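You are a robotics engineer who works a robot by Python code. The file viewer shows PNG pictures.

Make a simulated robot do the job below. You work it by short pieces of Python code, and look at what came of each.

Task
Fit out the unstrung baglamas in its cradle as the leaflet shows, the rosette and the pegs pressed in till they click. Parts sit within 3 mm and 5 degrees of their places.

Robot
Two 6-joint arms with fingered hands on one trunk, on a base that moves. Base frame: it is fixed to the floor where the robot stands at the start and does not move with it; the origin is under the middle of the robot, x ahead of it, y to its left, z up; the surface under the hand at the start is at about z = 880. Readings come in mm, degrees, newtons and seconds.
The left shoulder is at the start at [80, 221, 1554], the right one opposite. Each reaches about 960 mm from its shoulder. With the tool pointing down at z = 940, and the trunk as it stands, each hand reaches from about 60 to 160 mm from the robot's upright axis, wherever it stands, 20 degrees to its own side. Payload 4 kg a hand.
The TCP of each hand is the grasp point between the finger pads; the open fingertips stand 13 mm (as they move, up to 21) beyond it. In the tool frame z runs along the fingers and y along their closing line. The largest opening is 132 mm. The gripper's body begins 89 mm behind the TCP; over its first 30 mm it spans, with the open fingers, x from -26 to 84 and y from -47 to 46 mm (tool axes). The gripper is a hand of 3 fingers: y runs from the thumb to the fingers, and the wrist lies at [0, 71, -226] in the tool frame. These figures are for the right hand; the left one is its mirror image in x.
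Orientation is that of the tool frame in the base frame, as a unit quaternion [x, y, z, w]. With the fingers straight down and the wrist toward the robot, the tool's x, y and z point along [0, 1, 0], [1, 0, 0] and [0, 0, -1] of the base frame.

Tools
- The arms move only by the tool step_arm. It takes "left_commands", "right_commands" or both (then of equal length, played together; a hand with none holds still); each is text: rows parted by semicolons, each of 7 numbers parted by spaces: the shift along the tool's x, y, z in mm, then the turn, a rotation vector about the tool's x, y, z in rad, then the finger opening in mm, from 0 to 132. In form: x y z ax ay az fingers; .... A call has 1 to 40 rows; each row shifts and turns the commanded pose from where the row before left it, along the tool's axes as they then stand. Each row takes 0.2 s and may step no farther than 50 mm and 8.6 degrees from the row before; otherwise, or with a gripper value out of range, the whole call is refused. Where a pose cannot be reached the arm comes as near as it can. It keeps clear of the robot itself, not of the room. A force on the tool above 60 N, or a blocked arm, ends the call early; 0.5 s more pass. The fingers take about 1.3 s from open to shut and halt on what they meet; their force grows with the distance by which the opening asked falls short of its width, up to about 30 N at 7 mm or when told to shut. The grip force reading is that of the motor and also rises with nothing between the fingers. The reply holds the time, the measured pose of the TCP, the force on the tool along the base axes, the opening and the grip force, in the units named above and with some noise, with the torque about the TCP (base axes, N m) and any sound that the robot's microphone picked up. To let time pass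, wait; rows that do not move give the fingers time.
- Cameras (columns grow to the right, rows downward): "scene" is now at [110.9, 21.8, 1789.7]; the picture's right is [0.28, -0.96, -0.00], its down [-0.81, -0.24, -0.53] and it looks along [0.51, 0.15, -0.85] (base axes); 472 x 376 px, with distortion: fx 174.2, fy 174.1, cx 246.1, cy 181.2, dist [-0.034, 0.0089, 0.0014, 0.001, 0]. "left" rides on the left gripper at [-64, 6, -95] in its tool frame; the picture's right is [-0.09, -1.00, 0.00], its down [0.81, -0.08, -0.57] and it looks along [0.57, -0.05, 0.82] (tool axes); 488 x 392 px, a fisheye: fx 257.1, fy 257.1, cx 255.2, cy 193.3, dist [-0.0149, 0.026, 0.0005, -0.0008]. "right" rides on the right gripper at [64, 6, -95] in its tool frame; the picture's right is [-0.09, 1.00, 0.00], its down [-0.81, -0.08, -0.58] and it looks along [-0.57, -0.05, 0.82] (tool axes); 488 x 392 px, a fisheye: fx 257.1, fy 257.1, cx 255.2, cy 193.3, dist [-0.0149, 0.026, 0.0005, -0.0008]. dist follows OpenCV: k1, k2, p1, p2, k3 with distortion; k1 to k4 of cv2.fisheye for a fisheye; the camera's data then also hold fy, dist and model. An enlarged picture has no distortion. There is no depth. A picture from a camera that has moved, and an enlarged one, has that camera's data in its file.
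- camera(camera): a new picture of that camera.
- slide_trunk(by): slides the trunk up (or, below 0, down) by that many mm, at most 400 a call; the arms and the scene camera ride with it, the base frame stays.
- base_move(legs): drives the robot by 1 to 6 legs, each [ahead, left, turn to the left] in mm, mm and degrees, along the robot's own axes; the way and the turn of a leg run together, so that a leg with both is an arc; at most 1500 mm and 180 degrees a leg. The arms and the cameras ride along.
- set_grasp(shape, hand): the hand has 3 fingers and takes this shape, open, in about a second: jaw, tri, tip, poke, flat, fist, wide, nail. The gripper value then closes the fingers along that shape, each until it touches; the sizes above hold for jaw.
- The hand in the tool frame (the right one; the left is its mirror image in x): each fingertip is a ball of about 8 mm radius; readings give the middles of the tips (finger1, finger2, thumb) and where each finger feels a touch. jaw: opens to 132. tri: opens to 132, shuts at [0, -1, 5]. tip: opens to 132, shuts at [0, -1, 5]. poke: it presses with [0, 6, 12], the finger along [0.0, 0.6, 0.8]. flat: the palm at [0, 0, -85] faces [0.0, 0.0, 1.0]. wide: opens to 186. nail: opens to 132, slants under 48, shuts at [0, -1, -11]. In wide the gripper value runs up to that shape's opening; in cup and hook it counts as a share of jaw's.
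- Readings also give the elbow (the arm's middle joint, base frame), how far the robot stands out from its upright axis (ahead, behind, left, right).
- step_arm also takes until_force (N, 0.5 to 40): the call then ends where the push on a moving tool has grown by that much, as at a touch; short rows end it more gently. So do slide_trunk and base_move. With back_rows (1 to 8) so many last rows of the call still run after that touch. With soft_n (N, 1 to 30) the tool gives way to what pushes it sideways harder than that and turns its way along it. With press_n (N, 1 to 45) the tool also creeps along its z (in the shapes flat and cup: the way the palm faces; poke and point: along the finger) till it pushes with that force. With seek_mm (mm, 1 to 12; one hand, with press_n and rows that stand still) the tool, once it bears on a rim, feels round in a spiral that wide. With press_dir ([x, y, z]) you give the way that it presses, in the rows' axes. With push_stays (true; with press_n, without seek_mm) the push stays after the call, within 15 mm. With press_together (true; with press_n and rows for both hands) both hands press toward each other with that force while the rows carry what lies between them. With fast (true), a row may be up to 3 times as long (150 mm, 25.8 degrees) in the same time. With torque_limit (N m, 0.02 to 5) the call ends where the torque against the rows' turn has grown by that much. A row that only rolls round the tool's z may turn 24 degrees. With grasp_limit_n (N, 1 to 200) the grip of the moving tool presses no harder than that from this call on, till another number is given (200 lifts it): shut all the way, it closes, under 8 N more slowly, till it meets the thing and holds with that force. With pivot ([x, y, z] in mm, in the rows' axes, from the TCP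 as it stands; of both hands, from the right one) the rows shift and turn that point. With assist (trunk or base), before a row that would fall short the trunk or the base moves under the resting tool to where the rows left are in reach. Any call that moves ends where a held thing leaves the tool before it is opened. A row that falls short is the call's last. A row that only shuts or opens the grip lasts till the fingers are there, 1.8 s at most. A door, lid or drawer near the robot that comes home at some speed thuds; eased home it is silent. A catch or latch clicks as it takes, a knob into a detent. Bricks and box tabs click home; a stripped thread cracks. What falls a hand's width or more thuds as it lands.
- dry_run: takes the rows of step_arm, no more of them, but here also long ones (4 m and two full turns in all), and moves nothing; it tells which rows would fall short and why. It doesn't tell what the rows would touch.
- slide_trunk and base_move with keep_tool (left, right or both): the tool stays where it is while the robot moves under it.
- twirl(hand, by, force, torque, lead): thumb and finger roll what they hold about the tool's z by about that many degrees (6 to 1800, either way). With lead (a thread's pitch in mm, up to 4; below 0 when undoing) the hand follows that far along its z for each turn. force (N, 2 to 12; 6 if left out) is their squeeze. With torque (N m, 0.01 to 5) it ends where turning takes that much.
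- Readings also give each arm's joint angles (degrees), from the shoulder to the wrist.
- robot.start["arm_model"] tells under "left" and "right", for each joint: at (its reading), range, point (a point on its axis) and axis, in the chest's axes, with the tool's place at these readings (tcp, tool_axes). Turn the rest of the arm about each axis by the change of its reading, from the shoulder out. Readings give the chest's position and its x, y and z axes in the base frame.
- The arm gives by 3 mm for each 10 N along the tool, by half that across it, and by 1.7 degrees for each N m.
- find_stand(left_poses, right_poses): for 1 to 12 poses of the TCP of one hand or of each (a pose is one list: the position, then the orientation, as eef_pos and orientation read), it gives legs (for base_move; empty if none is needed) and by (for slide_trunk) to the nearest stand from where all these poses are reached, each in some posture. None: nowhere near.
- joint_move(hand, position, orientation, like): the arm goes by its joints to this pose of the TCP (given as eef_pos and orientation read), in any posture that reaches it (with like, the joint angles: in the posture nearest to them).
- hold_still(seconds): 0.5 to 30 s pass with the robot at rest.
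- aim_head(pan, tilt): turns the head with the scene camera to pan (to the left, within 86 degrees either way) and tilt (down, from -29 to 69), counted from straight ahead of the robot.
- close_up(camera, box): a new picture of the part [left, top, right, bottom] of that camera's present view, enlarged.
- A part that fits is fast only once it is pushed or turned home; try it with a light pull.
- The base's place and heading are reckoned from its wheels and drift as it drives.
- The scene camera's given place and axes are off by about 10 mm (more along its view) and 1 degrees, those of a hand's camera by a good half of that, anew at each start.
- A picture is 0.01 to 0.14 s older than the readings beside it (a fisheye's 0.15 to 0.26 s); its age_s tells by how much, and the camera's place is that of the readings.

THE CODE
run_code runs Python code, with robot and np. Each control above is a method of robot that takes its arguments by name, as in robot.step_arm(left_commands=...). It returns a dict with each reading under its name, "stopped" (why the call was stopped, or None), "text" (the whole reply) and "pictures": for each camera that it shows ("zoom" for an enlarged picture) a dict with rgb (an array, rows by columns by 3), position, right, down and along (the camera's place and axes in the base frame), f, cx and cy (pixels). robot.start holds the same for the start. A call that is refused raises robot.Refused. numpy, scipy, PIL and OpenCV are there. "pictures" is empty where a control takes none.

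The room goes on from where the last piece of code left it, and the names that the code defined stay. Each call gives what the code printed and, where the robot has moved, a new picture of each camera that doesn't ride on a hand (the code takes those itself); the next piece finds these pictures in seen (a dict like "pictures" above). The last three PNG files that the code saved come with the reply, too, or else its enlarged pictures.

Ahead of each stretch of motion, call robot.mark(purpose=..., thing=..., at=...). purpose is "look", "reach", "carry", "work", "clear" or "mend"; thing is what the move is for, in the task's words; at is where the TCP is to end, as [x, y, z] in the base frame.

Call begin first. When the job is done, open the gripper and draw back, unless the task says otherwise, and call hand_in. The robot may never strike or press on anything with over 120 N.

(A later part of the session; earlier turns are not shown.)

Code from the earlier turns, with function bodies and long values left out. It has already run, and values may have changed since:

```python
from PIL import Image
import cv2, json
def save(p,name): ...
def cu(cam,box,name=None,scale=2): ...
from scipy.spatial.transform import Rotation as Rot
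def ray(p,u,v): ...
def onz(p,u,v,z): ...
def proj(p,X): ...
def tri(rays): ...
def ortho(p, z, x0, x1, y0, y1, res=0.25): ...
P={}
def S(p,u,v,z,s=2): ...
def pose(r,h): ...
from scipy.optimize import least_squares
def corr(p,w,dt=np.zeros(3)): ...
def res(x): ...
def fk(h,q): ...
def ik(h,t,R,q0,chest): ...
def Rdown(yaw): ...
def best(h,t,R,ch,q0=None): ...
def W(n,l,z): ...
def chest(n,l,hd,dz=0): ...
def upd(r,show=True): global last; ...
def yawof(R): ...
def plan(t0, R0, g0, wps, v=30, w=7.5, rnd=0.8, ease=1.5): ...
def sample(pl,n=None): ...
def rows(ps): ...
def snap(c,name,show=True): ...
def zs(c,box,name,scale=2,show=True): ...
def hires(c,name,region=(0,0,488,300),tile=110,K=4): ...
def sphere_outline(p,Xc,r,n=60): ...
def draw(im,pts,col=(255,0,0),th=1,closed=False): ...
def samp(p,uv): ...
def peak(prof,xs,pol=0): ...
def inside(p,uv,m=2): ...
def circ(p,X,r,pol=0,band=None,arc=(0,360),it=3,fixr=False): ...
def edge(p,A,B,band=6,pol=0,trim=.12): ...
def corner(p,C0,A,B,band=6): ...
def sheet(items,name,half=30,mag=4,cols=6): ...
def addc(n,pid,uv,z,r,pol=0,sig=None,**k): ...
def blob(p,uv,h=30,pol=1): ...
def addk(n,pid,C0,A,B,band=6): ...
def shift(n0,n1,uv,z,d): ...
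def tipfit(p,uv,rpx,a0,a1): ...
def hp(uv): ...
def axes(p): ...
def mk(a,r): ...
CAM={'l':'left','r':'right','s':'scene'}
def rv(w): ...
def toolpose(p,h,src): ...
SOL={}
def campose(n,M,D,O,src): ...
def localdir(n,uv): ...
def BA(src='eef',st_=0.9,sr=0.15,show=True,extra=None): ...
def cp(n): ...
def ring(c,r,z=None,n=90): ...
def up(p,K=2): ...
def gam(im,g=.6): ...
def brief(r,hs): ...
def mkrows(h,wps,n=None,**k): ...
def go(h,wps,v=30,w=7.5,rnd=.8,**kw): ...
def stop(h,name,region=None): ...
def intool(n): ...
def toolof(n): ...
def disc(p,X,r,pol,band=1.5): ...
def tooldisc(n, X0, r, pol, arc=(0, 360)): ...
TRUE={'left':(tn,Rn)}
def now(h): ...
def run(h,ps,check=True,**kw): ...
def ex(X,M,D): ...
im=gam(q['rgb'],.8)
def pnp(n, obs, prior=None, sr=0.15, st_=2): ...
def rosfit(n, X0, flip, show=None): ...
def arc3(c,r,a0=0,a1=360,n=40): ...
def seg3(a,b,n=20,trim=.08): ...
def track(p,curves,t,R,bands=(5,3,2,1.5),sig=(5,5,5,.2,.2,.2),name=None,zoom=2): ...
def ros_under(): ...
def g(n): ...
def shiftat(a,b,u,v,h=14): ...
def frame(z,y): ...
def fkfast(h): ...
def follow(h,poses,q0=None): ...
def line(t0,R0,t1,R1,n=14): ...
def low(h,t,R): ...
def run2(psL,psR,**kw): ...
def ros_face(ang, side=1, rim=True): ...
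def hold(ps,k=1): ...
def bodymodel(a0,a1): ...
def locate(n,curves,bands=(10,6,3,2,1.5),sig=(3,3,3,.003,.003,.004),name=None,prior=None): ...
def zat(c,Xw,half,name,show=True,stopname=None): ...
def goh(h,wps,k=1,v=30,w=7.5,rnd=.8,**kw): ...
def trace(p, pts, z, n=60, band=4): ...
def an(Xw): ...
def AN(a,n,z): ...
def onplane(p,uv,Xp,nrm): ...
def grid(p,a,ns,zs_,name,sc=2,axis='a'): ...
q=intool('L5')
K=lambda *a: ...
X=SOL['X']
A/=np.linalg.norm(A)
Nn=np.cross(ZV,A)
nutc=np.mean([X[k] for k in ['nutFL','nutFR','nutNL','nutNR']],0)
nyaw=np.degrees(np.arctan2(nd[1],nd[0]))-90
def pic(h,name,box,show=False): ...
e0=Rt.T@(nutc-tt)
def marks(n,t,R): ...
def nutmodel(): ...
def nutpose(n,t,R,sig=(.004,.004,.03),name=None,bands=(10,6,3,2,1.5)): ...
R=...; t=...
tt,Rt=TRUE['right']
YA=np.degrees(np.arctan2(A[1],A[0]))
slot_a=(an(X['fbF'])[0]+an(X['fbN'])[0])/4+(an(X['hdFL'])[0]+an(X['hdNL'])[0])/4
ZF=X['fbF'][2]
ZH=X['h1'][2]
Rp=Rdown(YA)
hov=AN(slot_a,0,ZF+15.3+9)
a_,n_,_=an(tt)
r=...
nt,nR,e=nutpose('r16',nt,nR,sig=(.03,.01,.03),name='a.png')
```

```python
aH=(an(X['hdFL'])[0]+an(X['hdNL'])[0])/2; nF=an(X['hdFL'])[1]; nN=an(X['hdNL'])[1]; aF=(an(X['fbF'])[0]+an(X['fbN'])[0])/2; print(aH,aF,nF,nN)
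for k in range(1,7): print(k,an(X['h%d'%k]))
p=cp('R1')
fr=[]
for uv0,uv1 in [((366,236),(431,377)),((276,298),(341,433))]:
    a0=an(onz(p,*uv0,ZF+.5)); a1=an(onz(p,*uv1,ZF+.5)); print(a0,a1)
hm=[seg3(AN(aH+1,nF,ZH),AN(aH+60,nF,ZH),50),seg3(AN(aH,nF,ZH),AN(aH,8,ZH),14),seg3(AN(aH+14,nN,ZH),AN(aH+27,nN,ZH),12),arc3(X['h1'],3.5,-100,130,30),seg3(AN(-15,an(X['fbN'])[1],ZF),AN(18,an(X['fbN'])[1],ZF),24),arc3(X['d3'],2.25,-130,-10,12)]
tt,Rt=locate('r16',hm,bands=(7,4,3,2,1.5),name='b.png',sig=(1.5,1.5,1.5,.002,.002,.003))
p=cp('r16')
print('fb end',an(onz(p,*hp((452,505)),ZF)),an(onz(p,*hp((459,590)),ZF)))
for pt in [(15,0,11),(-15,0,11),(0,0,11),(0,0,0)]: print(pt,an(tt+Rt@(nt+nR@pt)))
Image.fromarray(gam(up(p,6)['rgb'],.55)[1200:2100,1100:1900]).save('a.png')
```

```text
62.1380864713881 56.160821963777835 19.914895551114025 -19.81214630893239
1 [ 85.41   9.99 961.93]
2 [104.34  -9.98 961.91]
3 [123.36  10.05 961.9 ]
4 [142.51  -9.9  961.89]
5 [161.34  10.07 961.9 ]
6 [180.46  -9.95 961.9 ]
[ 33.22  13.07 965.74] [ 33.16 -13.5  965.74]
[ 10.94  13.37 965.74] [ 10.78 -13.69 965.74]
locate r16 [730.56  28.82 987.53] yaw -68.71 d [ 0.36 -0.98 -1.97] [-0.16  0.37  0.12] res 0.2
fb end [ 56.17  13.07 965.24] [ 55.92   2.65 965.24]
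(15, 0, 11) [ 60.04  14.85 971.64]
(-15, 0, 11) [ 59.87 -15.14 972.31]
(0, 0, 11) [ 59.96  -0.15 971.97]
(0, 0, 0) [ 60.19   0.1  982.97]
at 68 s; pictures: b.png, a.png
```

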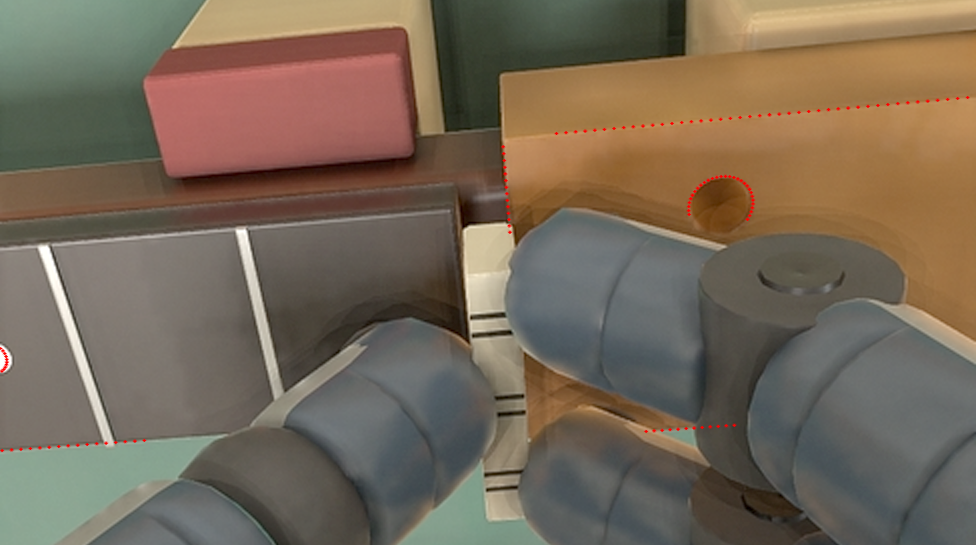

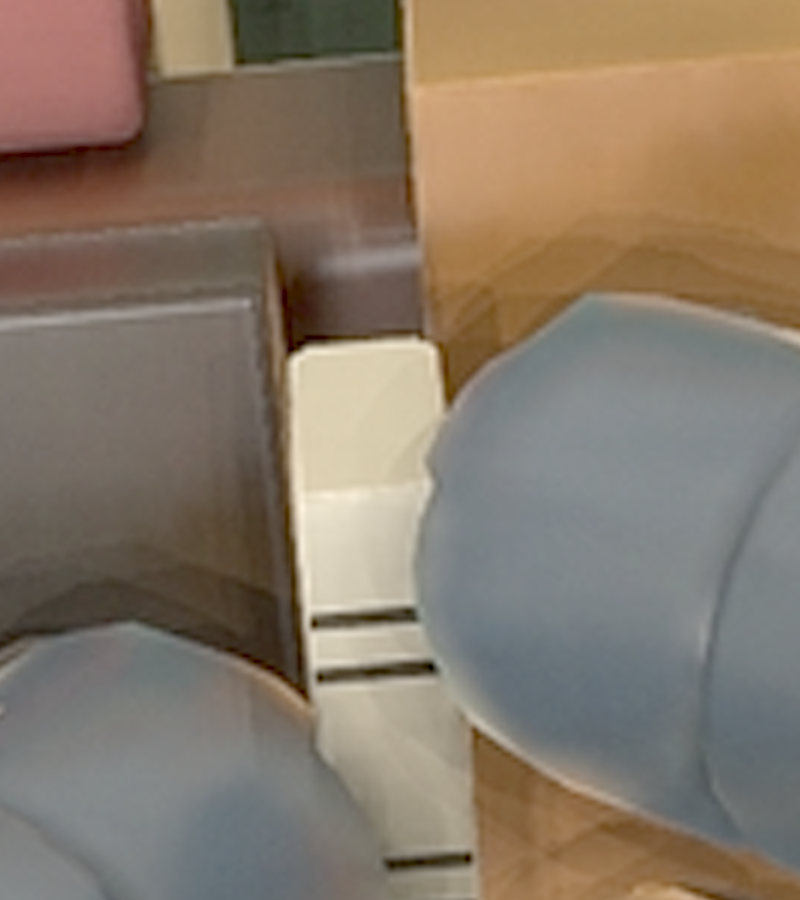

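```python
def ridge(p,a,b,n=12,band=3):
    pts=[]; uvs=np.linspace(a,b,n); d=np.array(b,float)-a; d/=np.linalg.norm(d); nn=np.array([-d[1],d[0]]); xs=np.linspace(-band,band,41)
    for uv in uvs:
        pr=samp(p,uv+np.outer(xs,nn)).mean(1); w=np.maximum(pr-(pr.min()+pr.max())/2,0); pts.append(uv+nn*(xs@w/w.sum()))
    return np.array(pts)
p=cp('R1'); FR=[np.mean([an(onz(p,*u,ZF+.4))[0] for u in ridge(p,np.array(a)*.9+np.array(b)*.1,np.array(a)*.1+np.array(b)*.9,band=8)]) for a,b in [((366,236),(431,377)),((276,298),(341,433))]]; print(FR)
p=cp('r16')
for a,b in [((243,530),(275,675)),((47,545),(107,725))]: print(np.array([an(onz(p,*u,ZF+.4))[0] for u in ridge(p,hp(a),hp(b),5,5)]))
c,r_,e=circ(p,X['h1'],3.5,0,band=.6); print(an(c),r_,e)
hm=[seg3(AN(aH+1,nF,ZH),AN(aH+60,nF,ZH),50),seg3(AN(aH,nF,ZH),AN(aH,8,ZH),14),seg3(AN(aH+14,nN,ZH),AN(aH+27,nN,ZH),12),arc3(X['h1'],3.5,-100,130,30)]
hm+=[seg3(AN(f+s*.6,-3 if f>20 else -12,ZF+.3),AN(f+s*.6,12,ZF+.3),14) for f in FR for s in (1,-1)]
tt,Rt=locate('r16',hm,bands=(7,4,2,1.5),name='b.png',sig=(1.5,1.5,1.5,.001,.001,.003))
for pt in [(15,0,11),(-15,0,11),(0,0,11),(0,0,0)]: print(pt,an(tt+Rt@(nt+nR@pt)))
```

```text
[np.float64(32.8305938060857), np.float64(10.594078918014366)]
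[33.23 33.18 33.18 33.2  33.19]
[11.16 11.15 11.12 11.11 11.08]
[ 85.54  10.07 961.93] 3.2659152695371834 0.07244950117242821
locate r16 [730.83  28.46 988.31] yaw -69.04 d [ 0.63 -1.34 -1.19] [ 1.04  0.42 -0.21] res 0.17
(15, 0, 11) [ 60.25  15.08 972.53]
(-15, 0, 11) [ 59.91 -14.91 973.  ]
(0, 0, 11) [ 60.08   0.08 972.77]
(0, 0, 0) [ 60.53   0.25 983.76]
at 68 s; pictures: b.png
```

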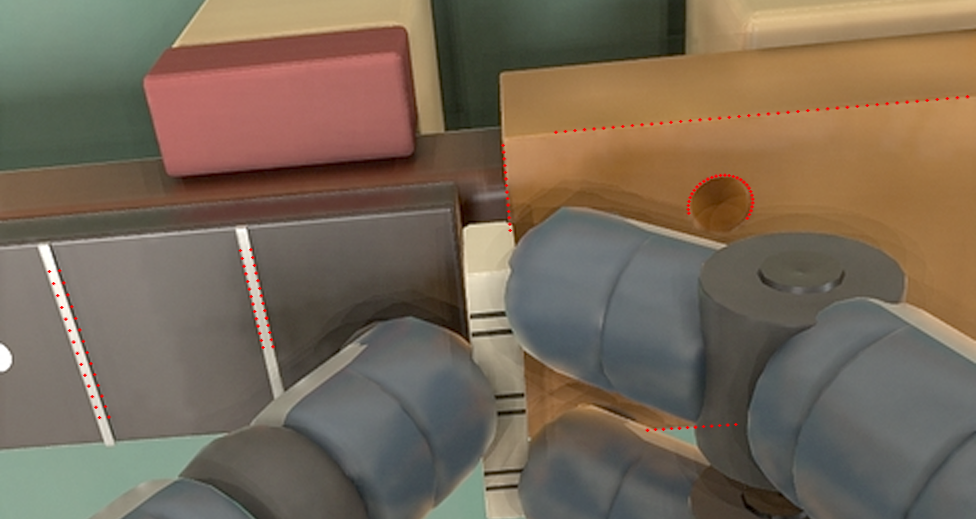

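```python
_,Rt=toolpose(P['r16'],'right','eef'); TRUE['right']=(np.array([730.7,28.7,988.8]),Rt)
r=run('right','-0.2 -0.5 2.5 0 0 0 2; -0.1 -0.3 2.5 0 0 0 2; 0 0 1.6 0 0 0 2; 0 0 0.6 0 0 0 2; 0 0 0 0 0 0 2; 0 0 0 0 0 0 2; 0 0 0 0 0 0 2')
pic('right','r17',[165,70,355,230])
nt,nR,e=nutpose('r17',nt,nR,sig=(.03,.01,.03)); print(nt,np.degrees(Rot.from_matrix(nR).as_rotvec()),e)
def headloc(n,prior,name=None):
    # rotation from the readings; the place from head edges and fret middles
    t0,R0=prior; q=intool(n)
    def cam(t): z=dict(q); z.update(position=t+R0@q['position'],right=R0@q['right'],down=R0@q['down'],along=R0@q['along']); return z
    return cam
tt,Rt=locate('r17',hm[:3]+[arc3(X['h1'],3.3,-100,130,30)],bands=(7,4,2,1.5),sig=(1.5,1.5,.3,.0003,.0003,.0005),prior=(TRUE['right'][0],toolpose(P['r17'],'right','eef')[1]))
p=cp('r17')
for f in FR: print(f,np.array([an(onz(p,*u,ZF+.4))[0] for u in ridge(p,proj(p,AN(f,12,ZF)),proj(p,AN(f,0,ZF)),4,5)]))
for pt in [(15,0,11),(-15,0,11),(0,0,11),(0,0,0)]: print(pt,an(tt+Rt@(nt+nR@pt)))
pic('right','r17z',[230,125,290,185],True)
```

```text
t 69.6 stopped: None
right [729.5, 29.8, 981.1] F [0.7, 0.2, -1.1] T [0.01, -0.02, 0.01] w 0.1 grip 3.6 q [16.3, 27.0, 0.0, 64.8, 39.3, -101.4, 79.1]
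  | left_mean force: [0.0, -0.14, -0.24]
  | right_mean force: [0.22, -0.14, 0.11]
  | right_touch: [[12.2, 2.3, 5.4], [-11.2, 2.7, 4.9], [0.2, -2.0, 5.1]]
expected [730.11  29.34 981.6 ] -68.83
marks [-10.58  -8.58   0.81   8.28  10.28]
[-0.05  0.02  4.64] [ 1.29 -0.77  0.33] 0.11448459531430255
locate r17 [729.38  29.46 980.07] yaw -68.47 d [-0.12 -0.34 -1.03] [ 0.   -0.    0.49] res 0.19
32.8305938060857 [33.39 33.41 33.44 33.46]
10.594078918014366 [11.44 11.45 11.47 11.49]
(15, 0, 11) [ 58.96  14.02 964.17]
(-15, 0, 11) [ 58.89 -15.98 964.7 ]
(0, 0, 11) [ 58.93  -0.98 964.44]
(0, 0, 0) [ 59.19  -0.79 975.43]
at 70 s; pictures: scene, r17z.png
```

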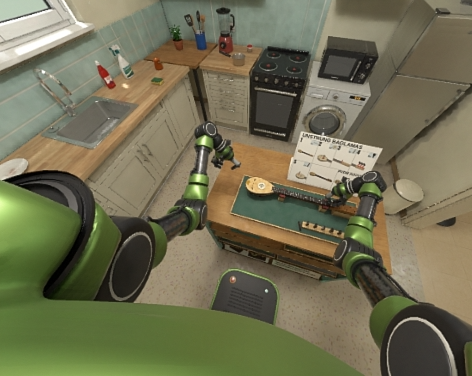

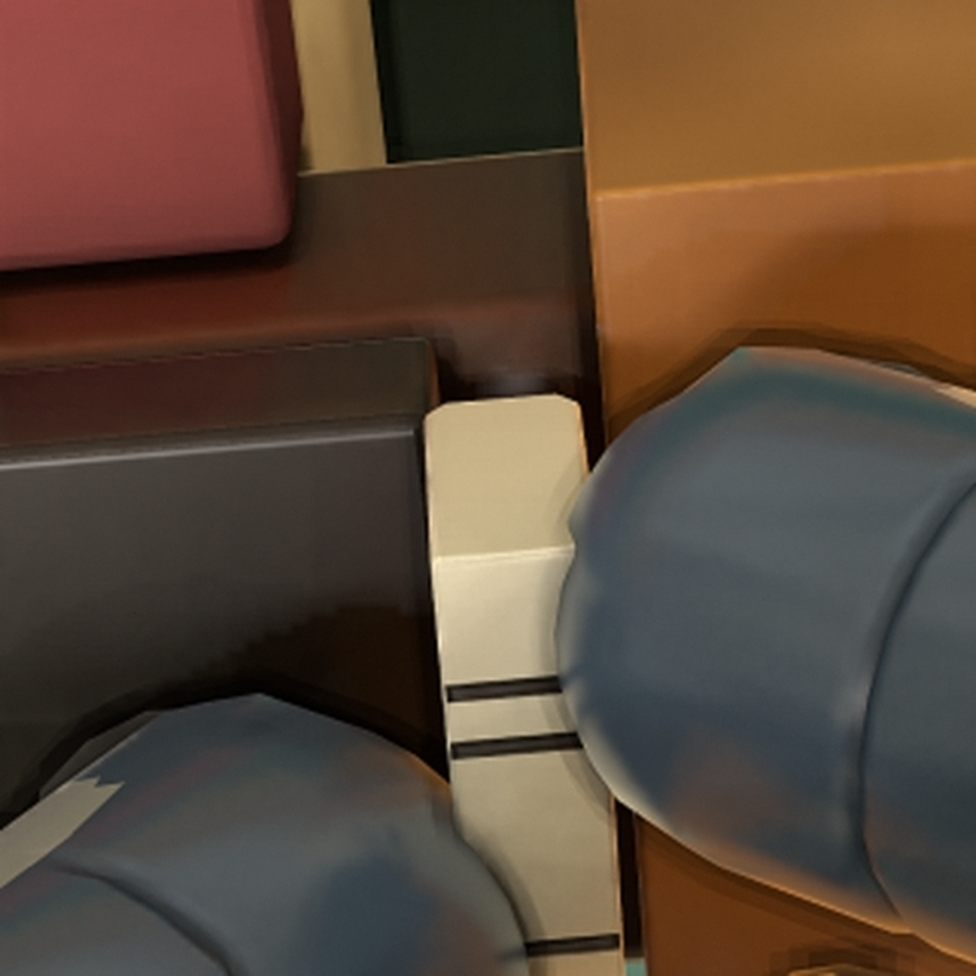

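```python
TRUE['right']=(np.array([730.1,29.4,981.3]),toolpose(P['r17'],'right','eef')[1])
r=run('right','0.2 0.1 0.4 0 0 0 2; 0 0 0 0 0 0 9; 0 0 0 0 0 0 9; 0 0 0 0 0 0 9')
pic('right','r18',[215,115,305,205],True); zat('scene',AN(59,0,965),12,'S18',stopname='s2')
```

```text
t 71.3 stopped: None
right [731.6, 30.7, 982.0] F [0.0, -0.1, -0.5] T [-0.01, 0.0, -0.02] w 7.8 grip 0.1 q [16.3, 27.2, 0.0, 64.2, 39.2, -101.1, 79.0]
  | left_mean force: [-0.2, -0.09, 0.08]
  | right_mean force: [0.28, -0.28, 0.12]
expected [730.32  29.38 980.9 ] -68.96
at 71 s; pictures: scene, r18.png, S18.png
```

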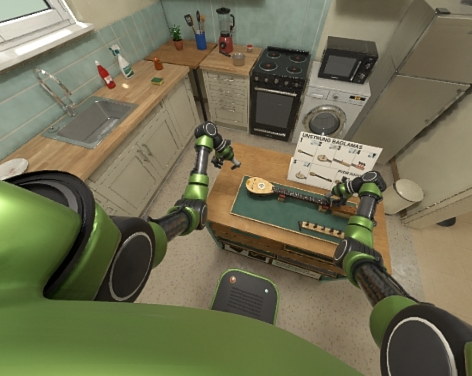

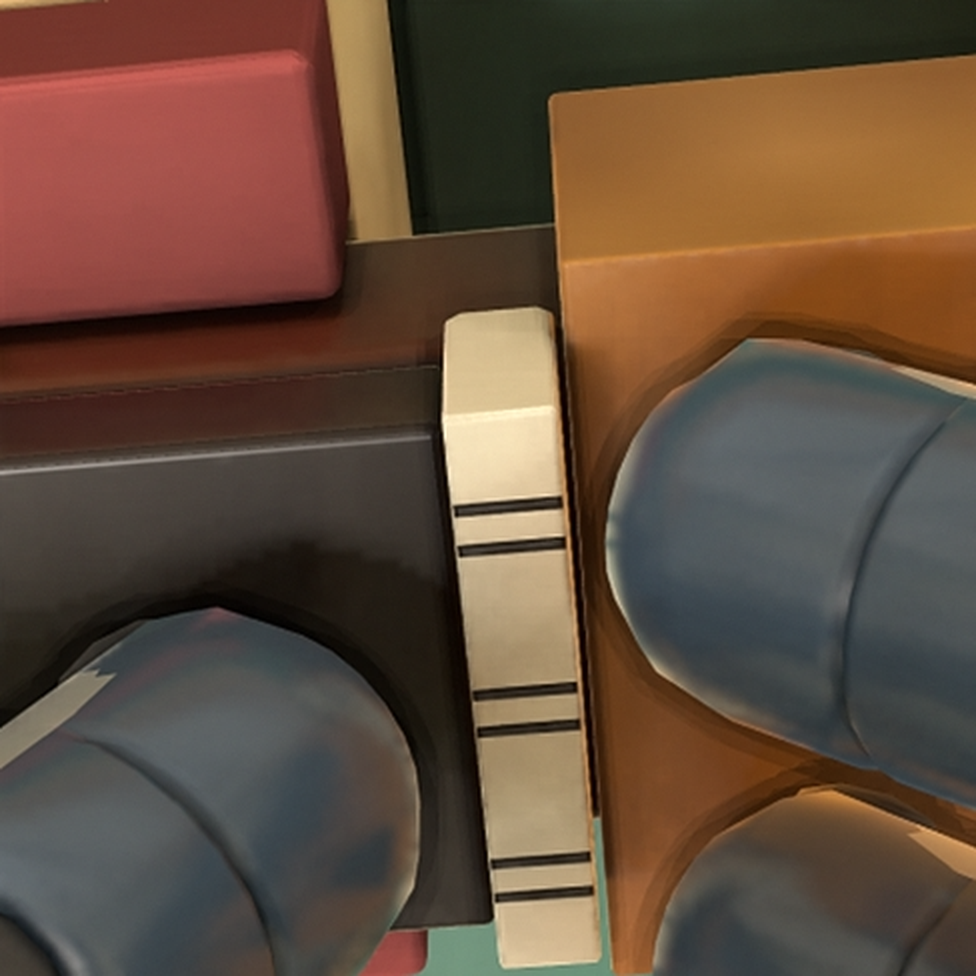

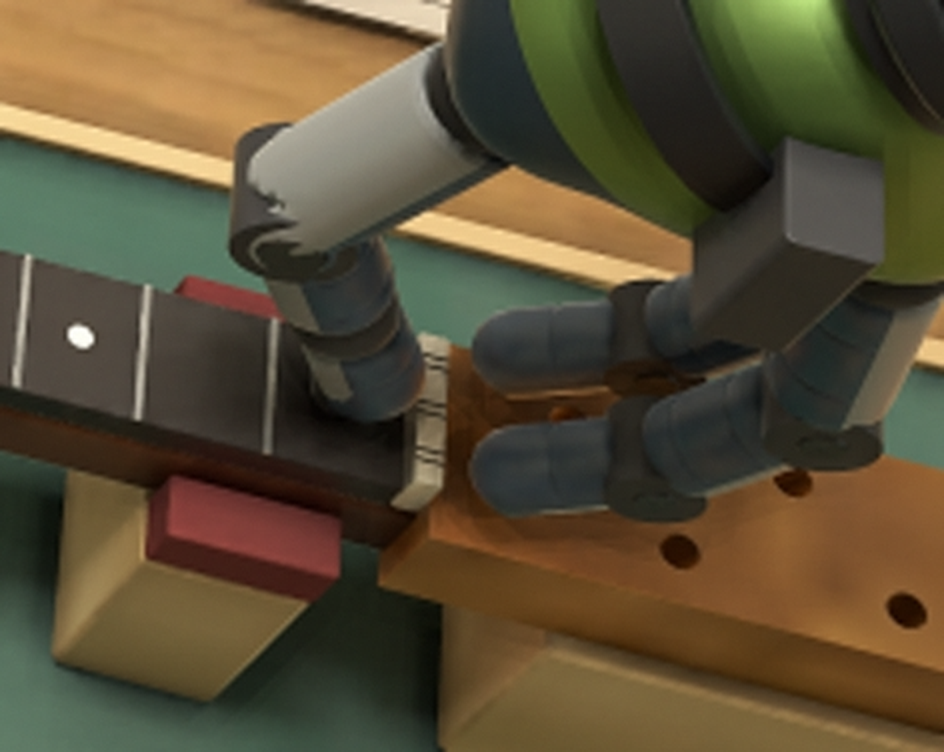

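```python
t,R,e=nutpose('r18',[0,0,13.],np.eye(3),sig=(.02,.003,.02),bands=(14,8,4,2,1.5),name='a.png'); tt,Rt=TRUE['right']; print(t,np.degrees(Rot.from_matrix(R).as_rotvec()),an(tt+Rt@t))
p=intool('r18')
for uv,z in [((437,428),None),((492,922),None)]: print('fretboard corner in tool',onz(p,*hp(uv),t[2]+2.9))
print('head corner',onz(p,*hp((563,263)),t[2]+6.2))
```

```text
[-1.11  0.07 13.48] [ 0.   -1.41 -0.24] [ 59.64  -1.03 967.43]
fretboard corner in tool [12.23 -2.96 16.38]
fretboard corner in tool [-15.41  -2.77  16.38]
head corner [18.15  3.19 19.68]
at 71 s; pictures: a.png
```

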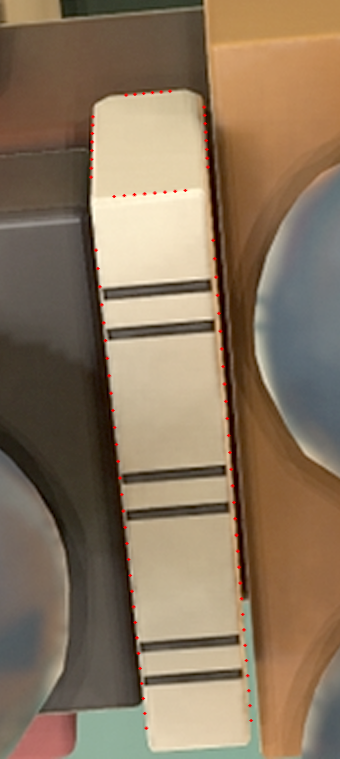

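```python
rk={k:an(X[k]) for k in ['rkTL','rkTR','rkNL','rkNR']}; ZR=np.mean([v[2] for v in rk.values()]); nR_=np.mean([v[1] for v in rk.values()]); aR=np.mean([v[0] for v in rk.values()]); print(rk,ZR,nR_,aR)
PEG=[AN(aR-100+40*k,nR_,ZR) for k in range(6)]
ZG_=ZR+34.0   # TCP height for the grip
RP=Rdown(YA); RH=Rdown(YA-90)
def topeg(k,up=16):
    tt,Rt=TRUE['right']; g=PEG[k].copy(); g[2]=ZG_
    return g
g=topeg(0); tt,Rt=TRUE['right']
robot.mark(purpose='reach',thing='peg 1',at=g.tolist())
r=goh('right',[(tt+[0,0,16],Rt,9,12),(g+[0,0,42]+12*Nn+9*A,RP,16,32),(g+[0,0,20],RP,16,20),(g,RP,16,11)],k=2,rnd=.7)
pic('right','p1a',[150,95,370,290],True)
```

```text
{'rkTL': array([ -58.45, -115.02,  910.16]), 'rkTR': array([ 181.53, -114.96,  910.19]), 'rkNL': array([ -58.43, -145.04,  910.17]), 'rkNR': array([ 181.6 , -144.81,  910.19])} 910.1780311250155 -129.95955974924422 61.562596605339465
t 74.2 stopped: None
right [574.4, 74.4, 945.4] F [0.2, 0.3, 0.1] T [0.01, 0.02, -0.02] w 16.6 grip 0.2 q [7.8, 2.9, 0.0, 91.9, 40.2, -98.3, 87.7]
  | left_mean force: [0.18, -0.23, 0.21]
  | right_mean force: [0.35, -0.08, 0.0]
expected [573.46  73.31 944.17] -68.65
at 74 s; pictures: scene, p1a.png
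```

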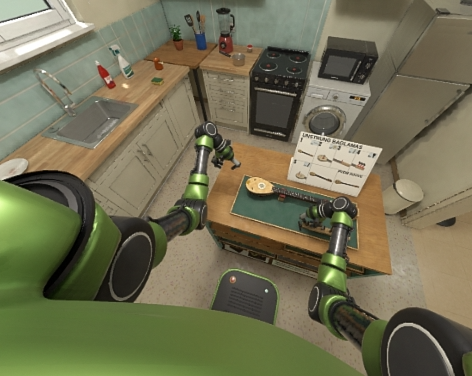

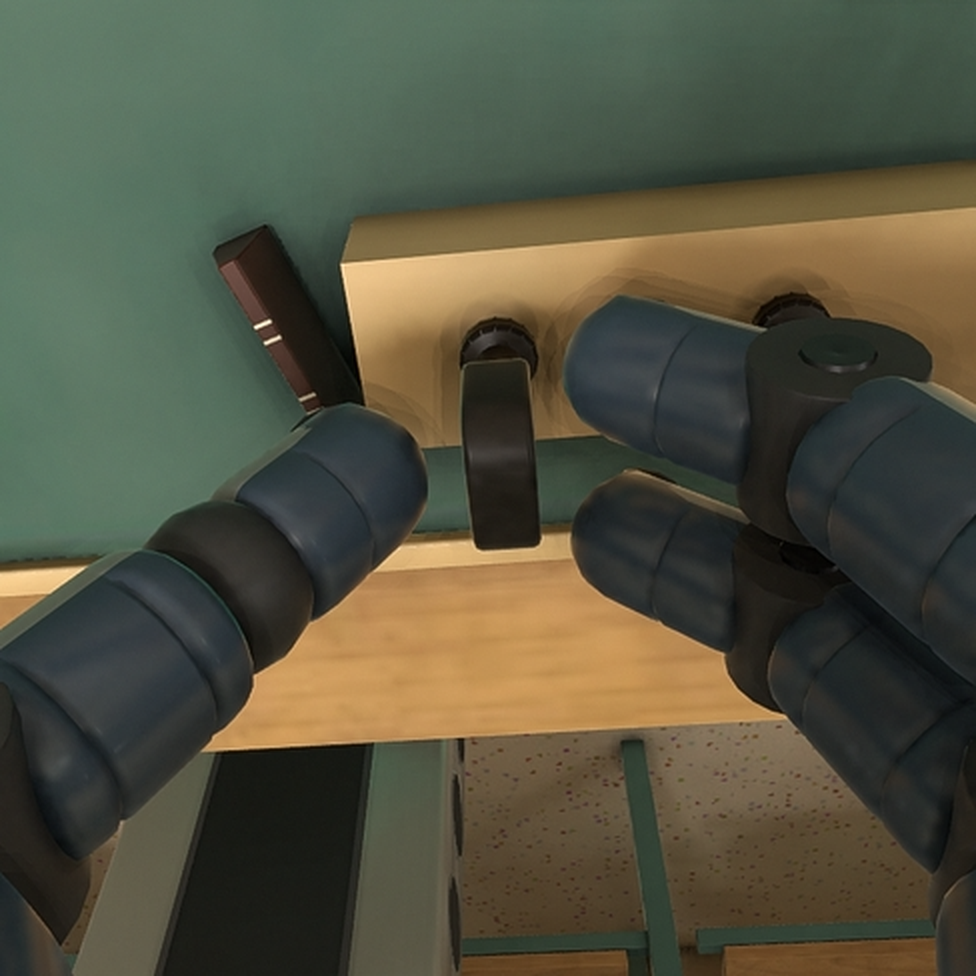

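```python
def track(p,curves,t,R,bands=(5,3,2,1.5),sig=(5,5,5,.2,.2,.2),name=None,zoom=2,pivot=None):
    X_=np.vstack([c[0] for c in curves]); T=np.vstack([c[1] for c in curves]); t=np.array(t,float); t0=t.copy(); R0=R.copy(); x=np.zeros(6)
    cw=np.concatenate([np.full(len(c[0]),np.sqrt(min(1,8/len(c[0])))) for c in curves])
    for b in bands:
        Xw=t+X_@R.T; uv=proj(p,Xw); tg=proj(p,Xw+.01*T@R.T)-uv; tg/=np.linalg.norm(tg,axis=1)[:,None]; nn=np.stack([-tg[:,1],tg[:,0]],1)
        xs=np.linspace(-b,b,max(int(4*b)+1,9)); S_=uv[:,None]+nn[:,None]*xs[None,:,None]; off,w=peak(samp(p,S_),xs); ok=inside(p,S_).all(1)&(np.abs(off)<b*.85)
        wt=np.minimum(2*w/np.median(w),1)*ok*cw; q=uv+nn*off[:,None]; rs=lambda x:((proj(p,t0+x[:3]+X_@(rv(x[3:])@R0).T)-q)*nn).sum(1); rw=np.ones(len(q))
        for k in range(5):
            s=least_squares(lambda x:np.r_[rs(x)*wt*rw/.5,x/np.array(sig)],x,x_scale=[1,1,1,.03,.03,.03],method='lm'); x=s.x; rw=1/np.sqrt(1+(rs(x)/max(.5,b/5))**2)
        t=t0+x[:3]; R=rv(x[3:])@R0
    if name:
        qq=up(p,zoom); im=gam(qq['rgb'],.6); uv=proj(qq,t+X_@R.T)
        for u in uv: cv2.circle(im,tuple(np.round(u*16).astype(int)),16,(255,0,0),-1,cv2.LINE_AA,4)
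        lo=np.maximum(uv.min(0)-70,0).astype(int); hi=(uv.max(0)+70).astype(int); Image.fromarray(im[lo[1]:hi[1],lo[0]:hi[0]]).save(name)
    return t,R,float(np.median(np.abs(rs(x)[wt>0])))
a0=aR-120
rm=[seg3(AN(a0,nR_+15,ZR),AN(a0+70,nR_+15,ZR),50),seg3(AN(a0,nR_+15,ZR),AN(a0,nR_-7,ZR),20),seg3(AN(a0+7,nR_-15,ZR),AN(a0+14,nR_-15,ZR),10),seg3(AN(a0+25,nR_-15,ZR),AN(a0+34,nR_-15,ZR),10)]
tt,Rt=locate('p1a',rm,bands=(8,4,2,1.5),name='b.png',sig=(1.5,1.5,1.,.002,.002,.003)); print(an(tt),Rt.T@(PEG[0]-tt))
z=pic('right','p1z',[225,145,295,215]); SOL['D']['p1z']=SOL['D']['p1a']; p=cp('p1z'); q=up(p); im=gam(q['rgb'],.45)
for rr,zz in [(6,ZR),(6,ZR+2),(3,ZR+4)]: draw(im,proj(q,ring(PEG[0],rr,zz)),(255,0,0))
for y in (-4,4): draw(im,proj(q,np.array([PEG[0]+y*A+u*Nn+[0,0,zz] for u,zz in [(4,14.5),(10,21.5),(10,31),(5,36),(-5,36),(-10,31)]])),(0,255,255))
Image.fromarray(im).save('a.png')
```

```text
Traceback (most recent call last):
  File "code74", line 19, in <module>
    tt,Rt=locate('p1a',rm,bands=(8,4,2,1.5),name='b.png',sig=(1.5,1.5,1.,.002,.002,.003)); print(an(tt),Rt.T@(PEG[0]-tt))
          ~~~~~~^^^^^^^^^^^^^^^^^^^^^^^^^^^^^^^^^^^^^^^^^^^^^^^^^^^^^^^^^^^^^^^^^^^^^^^^^
  File "code51", line 7, in locate
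    h=CAM[STOP[n][0]]; t0,R0=prior or toolpose(P[n],h,'eef'); cs=[((c[0]-t0)@R0,c[1]@R0) for c in curves]
      ~~~^^^^^^^^^^^^
KeyError: 'p'
at 74 s; pictures: none, as the robot has not moved
```

```python
CAM['p']='right'
tt,Rt=locate('p1a',rm,bands=(8,4,2,1.5),name='b.png',sig=(1.5,1.5,1.,.002,.002,.003)); print(an(tt),Rt.T@(PEG[0]-tt))
z=pic('right','p1z',[225,145,295,215]); SOL['D']['p1z']=SOL['D']['p1a']; p=cp('p1z'); q=up(p); im=gam(q['rgb'],.45)
for rr,zz in [(6,ZR),(6,ZR+2),(3,ZR+4)]: draw(im,proj(q,ring(PEG[0],rr,zz)),(255,0,0))
for y in (-4,4): draw(im,proj(q,np.array([PEG[0]+y*A+u*Nn+[0,0,zz] for u,zz in [(4,14.5),(10,21.5),(10,31),(5,36),(-5,36),(-10,31)]])),(0,255,255))
Image.fromarray(im).save('a.png')
```

```text
locate p1a [573.71  73.7  945.23] yaw -68.81 d [-0.69 -0.7  -0.17] [-0.   -0.   -0.03] res 0.07
[ -38.71 -129.6   945.23] [-0.28  0.35 35.05]
at 74 s; pictures: b.png, a.png
```

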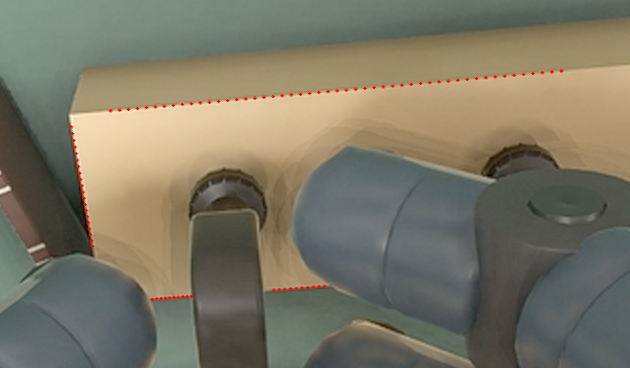

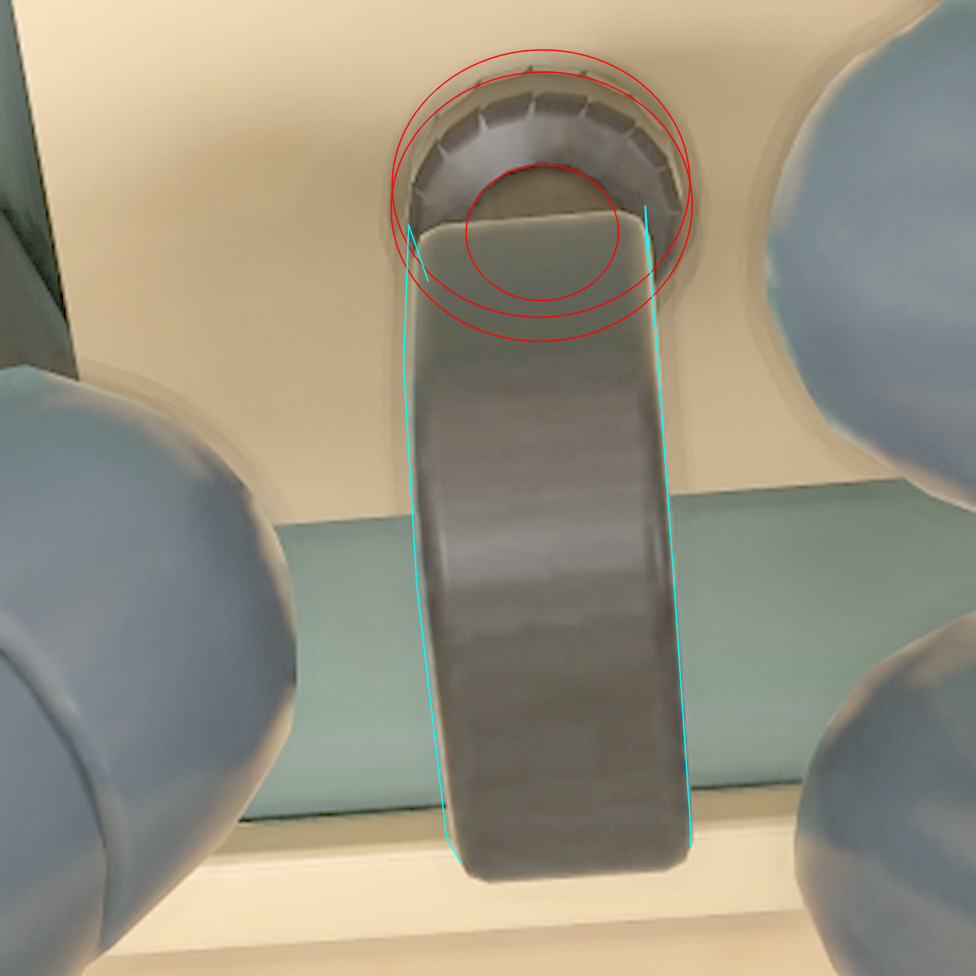

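```python
TRUE['right']=(tt,Rt)
r=run('right','-0.2 0.3 0.2 0 0 0 12; 0 0 0 0 0 0 0; 0 0 0 0 0 0 0',grasp_limit_n=6); print(r['right_fingertips'])
pic('right','p1b',[225,135,295,215],False); Image.fromarray(gam(up(P['p1b'])['rgb'],.5)).save('a.png')
```

```text
t 76.1 stopped: None
right [574.0, 74.4, 945.8] F [0.3, -0.5, 0.3] T [0.02, 0.01, -0.02] w 5.2 grip 6.0 q [7.9, 2.8, 0.0, 92.1, 40.3, -98.4, 87.7]
  | left_mean force: [0.14, 0.13, 0.2]
  | right_mean force: [0.3, -0.37, 0.17]
  | right_touch: [[10.4, 3.7, 5.0], [-10.3, 4.8, 5.3], [1.0, -3.3, 3.7]]
expected [573.63  73.35 945.03] -68.81
[[12.3, 10.3, 6.1], [-12.1, 10.8, 5.0], [-0.1, -9.6, 3.0]]
at 76 s; pictures: scene, a.png
```

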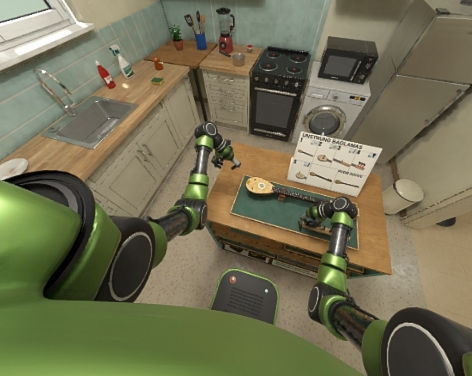

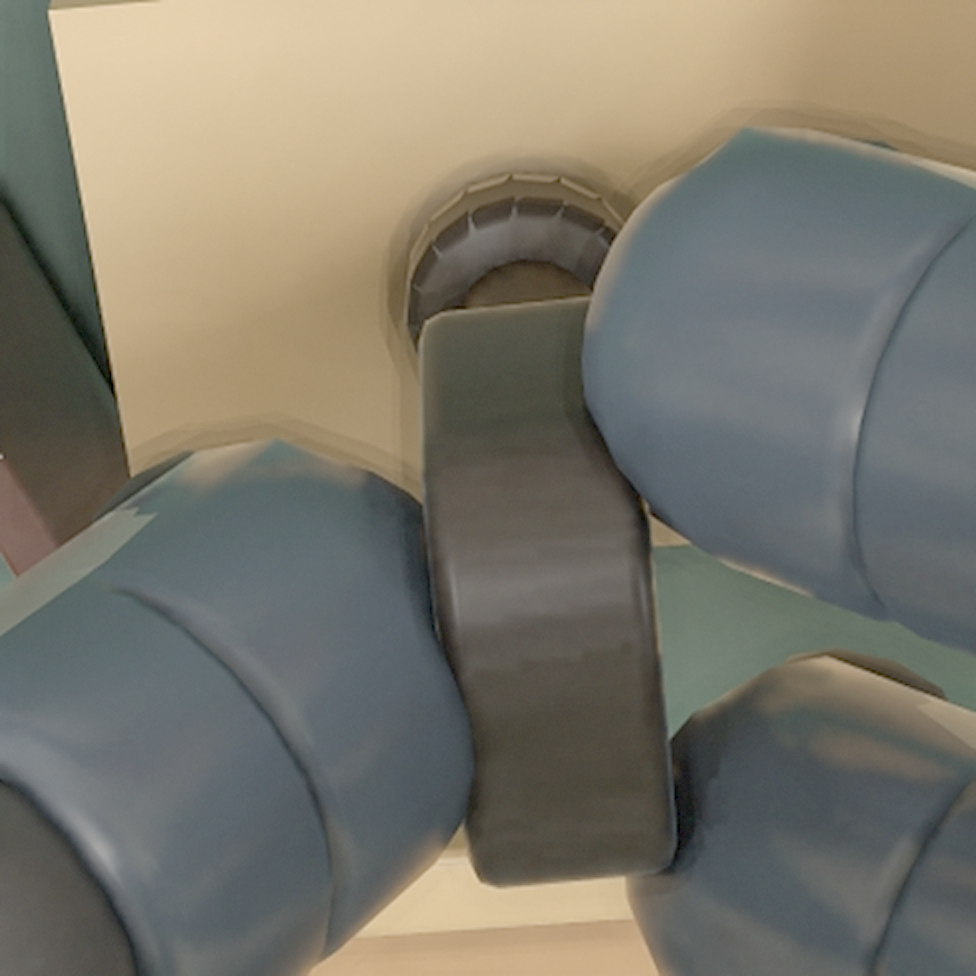

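```python
HOLES=[X['h%d'%k].copy() for k in (1,3,5,2,4,6)]
def carry(k,hz,pre=np.zeros(3),Rh=None):
    tt,Rt=TRUE['right']; Rh=RH if Rh is None else Rh; hov=HOLES[k]+[0,0,hz]-Rh@pre; a0_,n0_,_=an(tt); a1_,n1_,_=an(hov)
    wps=[(tt+[0,0,20],Rt,0,10),(AN(a0_+.12*(a1_-a0_),n0_+14,990),Rdown(YA-18),0,22),(AN(a0_+.6*(a1_-a0_),-62,hov[2]+6),Rdown(YA-62),0,24),(hov+[0,0,4],Rh,0,22),(hov,Rh,0,6)]
    ps=hold(mkrows('right',wps,w=7.5,rnd=.7),3); q,m=follow('right',ps); print('rows',len(ps)-1,'margin',round(m,1),np.round(q[-1]))
    robot.mark(purpose='carry',thing='peg %d'%(k+1),at=(HOLES[k]+[0,0,35]).tolist())
    return run('right',ps)
r=carry(0,59); print(r['right_fingertips'])
pic('right','p1c',[150,60,370,240],True); pic('right','p1d',[225,120,295,215],False); Image.fromarray(gam(up(P['p1d'])['rgb'],.5)).save('a.png')
t_,_=TRUE['right']; zat('scene',t_-[0,0,30],11,'S19',stopname='s2')
```

```text
rows 21 margin 5.4 [ 13.  16.  87.   9. -64. 167.]
t 80.4 stopped: None
right [750.6, 10.2, 1021.6] F [-0.4, -0.6, -0.5] T [0.01, 0.0, -0.04] w 5.2 grip 5.6 q [13.1, 15.3, 0.0, 88.7, 9.2, -64.7, 166.2]
  | left_mean force: [0.44, 0.07, 0.14]
  | right_mean force: [0.4, -0.02, -0.27]
  | right_touch: [[9.9, 3.7, 4.6], [-9.5, 5.1, 6.0], [0.0, -3.0, 3.4]]
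expected [ 748.88    8.92 1020.94] -158.65
[[12.3, 10.3, 6.1], [-12.1, 10.8, 5.0], [-0.1, -9.6, 3.0]]
at 80 s; pictures: scene, p1c.png, a.png, S19.png
```

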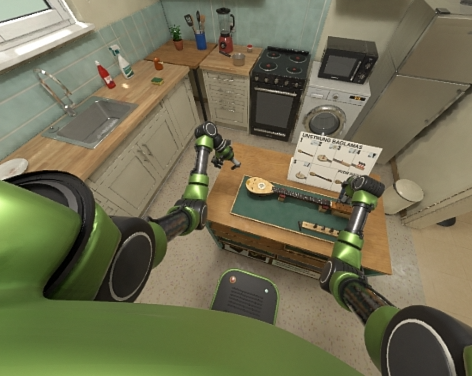

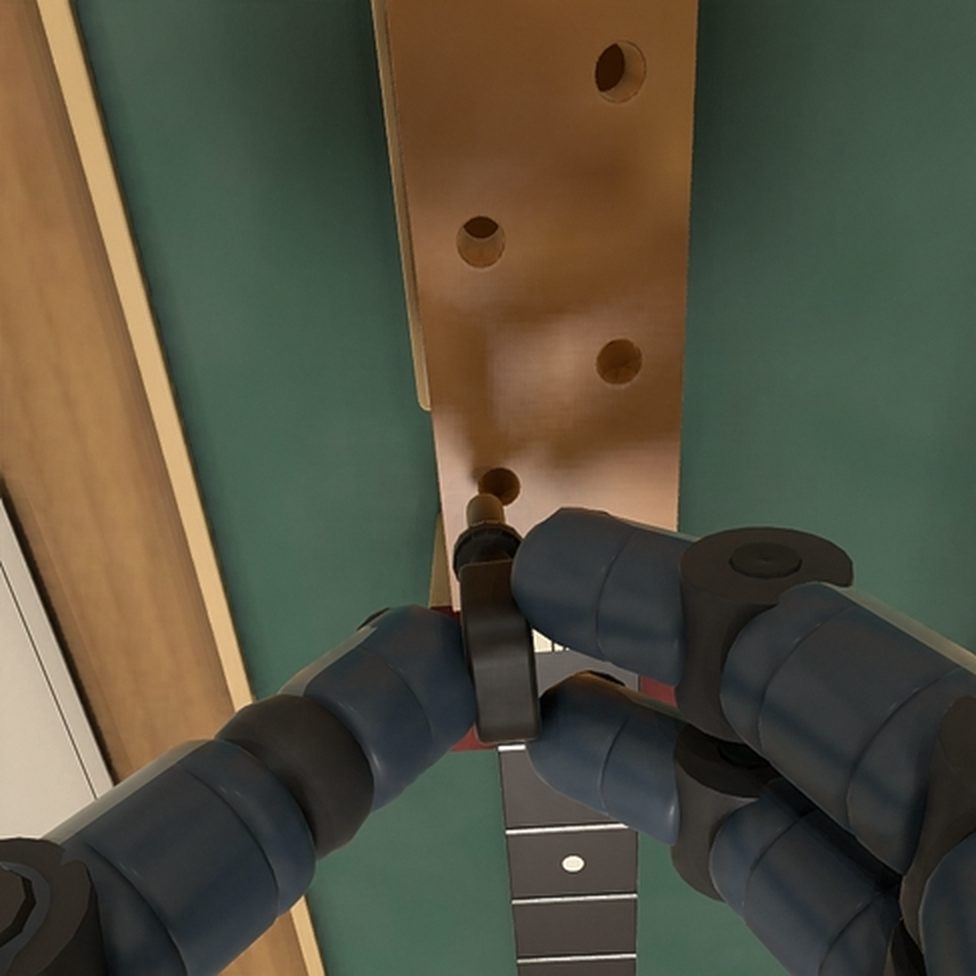

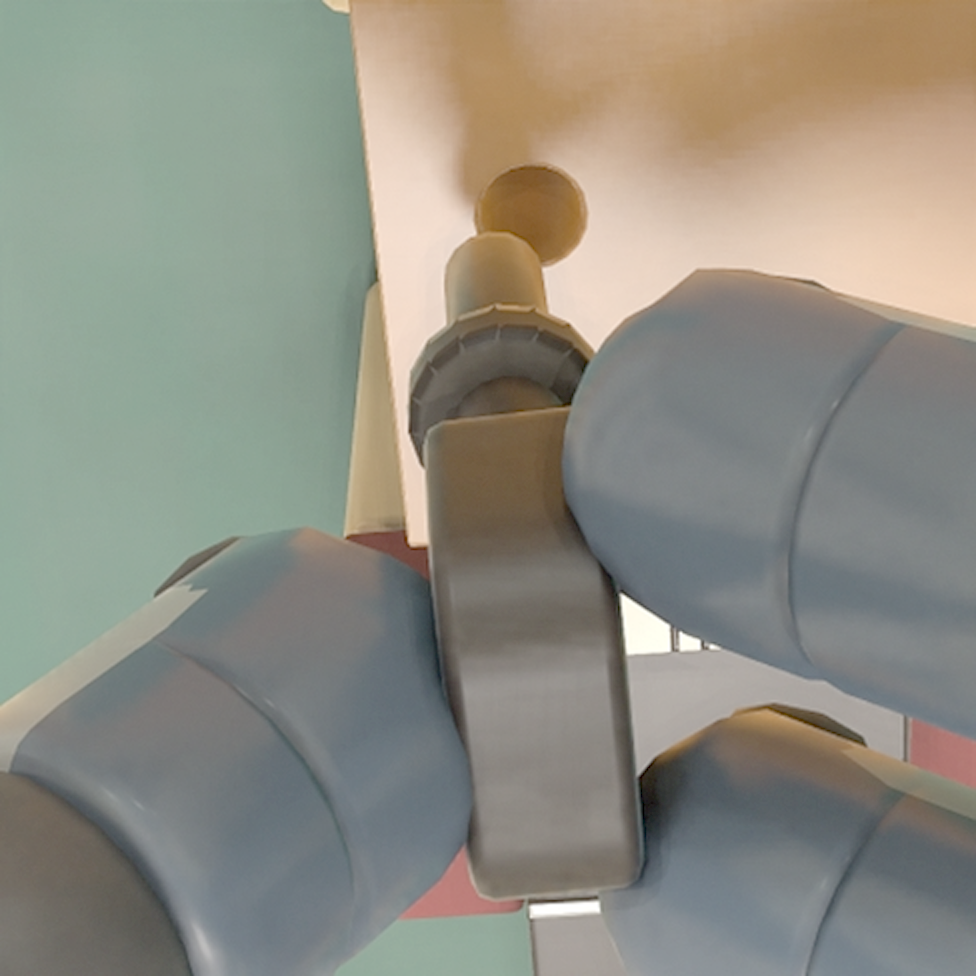

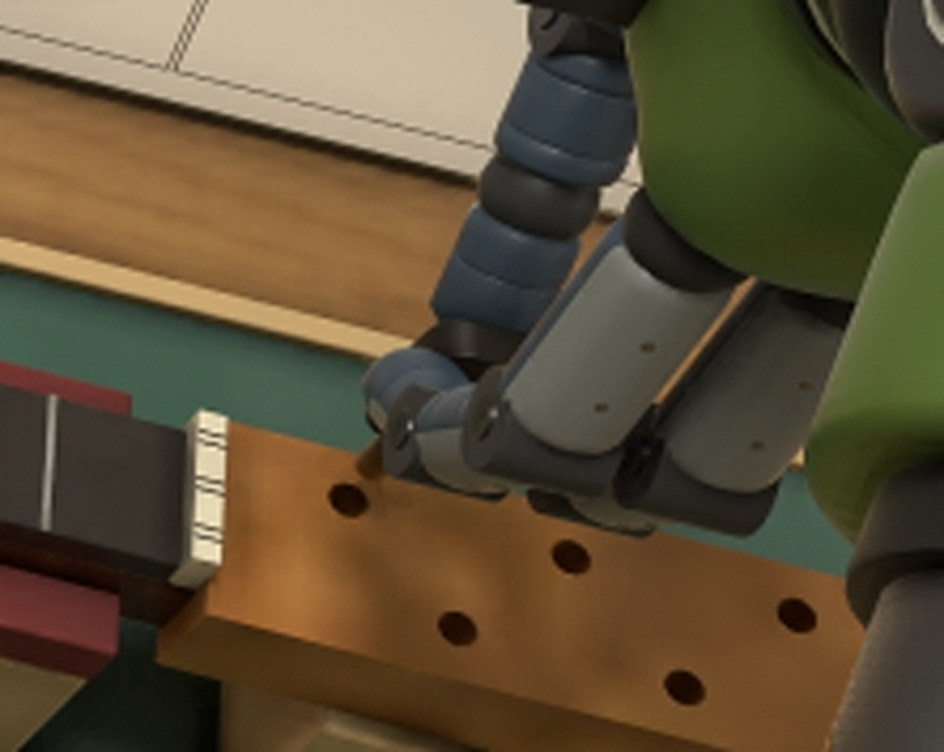

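```python
tt0,Rt0=toolof('p1a'); pt0=Rt0.T@(PEG[0]-tt0); pR0=Rt0.T@RP
def snapcurves(p,curves,t,R,band=4):
    # move model points onto the edges that the picture shows
    out=[]
    for Xc,T in curves:
        Xw=t+Xc@R.T; uv=proj(p,Xw); tg=proj(p,Xw+.01*T@R.T)-uv; tg/=np.linalg.norm(tg,axis=1)[:,None]; nn=np.stack([-tg[:,1],tg[:,0]],1); xs=np.linspace(-band,band,4*band+1)
        off,w=peak(samp(p,uv[:,None]+nn[:,None]*xs[None,:,None]),xs); o=np.median(off); print(round(o,2),round(float(np.std(off)),2),end=' | ')
        Y=np.array([p['position']+ray(p,*u)[1]*np.linalg.norm(x-p['position']) for u,x in zip(uv+nn*o,Xw)]); out.append(((Y-t)@R,T))
    print(); return out
base=[arc3((0,0,-.3),5.5,-85,10,24),seg3((-6,-2.8,-35.7),(-6,2.8,-35.7),12),seg3((10,-3.85,-22.5),(10,-3.85,-28),10),seg3((5,3.85,-36),(-4,3.85,-36),12),seg3((10,-2.8,-21.7),(10,1.,-21.7),10)]
PM=snapcurves(intool('p1z'),base,pt0,pR0,band=6)
for n in ['p1z','p1b','p1d']:
    t,R,e=track(intool(n),PM,pt0,pR0,bands=(14,8,4,2,1.5),sig=(3,3,.15,.1,.1,.1),name=n+'.png'); print(n,t,np.degrees(Rot.from_matrix(R).as_rotvec()),e)
p=intool('p1d')
def shank(L,r=3.0): return [arc3((0,0,L),r-.35,-50,50,14),seg3((0.1,-r,9.5),(0.1,-r,L-1.5),8),seg3((-0.1,r,9.5),(-0.1,r,L-1.5),8)]
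for L in (13,14,15,16):
    print(L,end=': '); snapcurves(p,shank(L),t,R,band=7)
```

```text
3.59 2.6 | 3.71 3.11 | -2.91 0.44 | -2.5 0.41 | -0.36 0.14 | 
p1z [-0.18  0.45 34.98] [-0.28  1.73 -0.84] 0.2521568359684797
p1b [ 0.28 -0.   35.03] [ 1.09  2.13 -2.01] 0.2738847528765991
p1d [ 0.52 -0.85 35.02] [ 2.41  3.46 -2.48] 0.4289833282996234
13: -3.43 1.14 | 2.43 0.02 | 1.68 0.05 | 
14: 0.47 0.92 | 2.43 0.02 | 1.66 0.04 | 
15: 3.59 2.41 | 2.44 0.05 | 1.65 0.04 | 
16: 6.61 2.84 | 2.45 0.2 | 1.66 0.05 |
at 80 s; pictures: p1z.png, p1b.png, p1d.png
```

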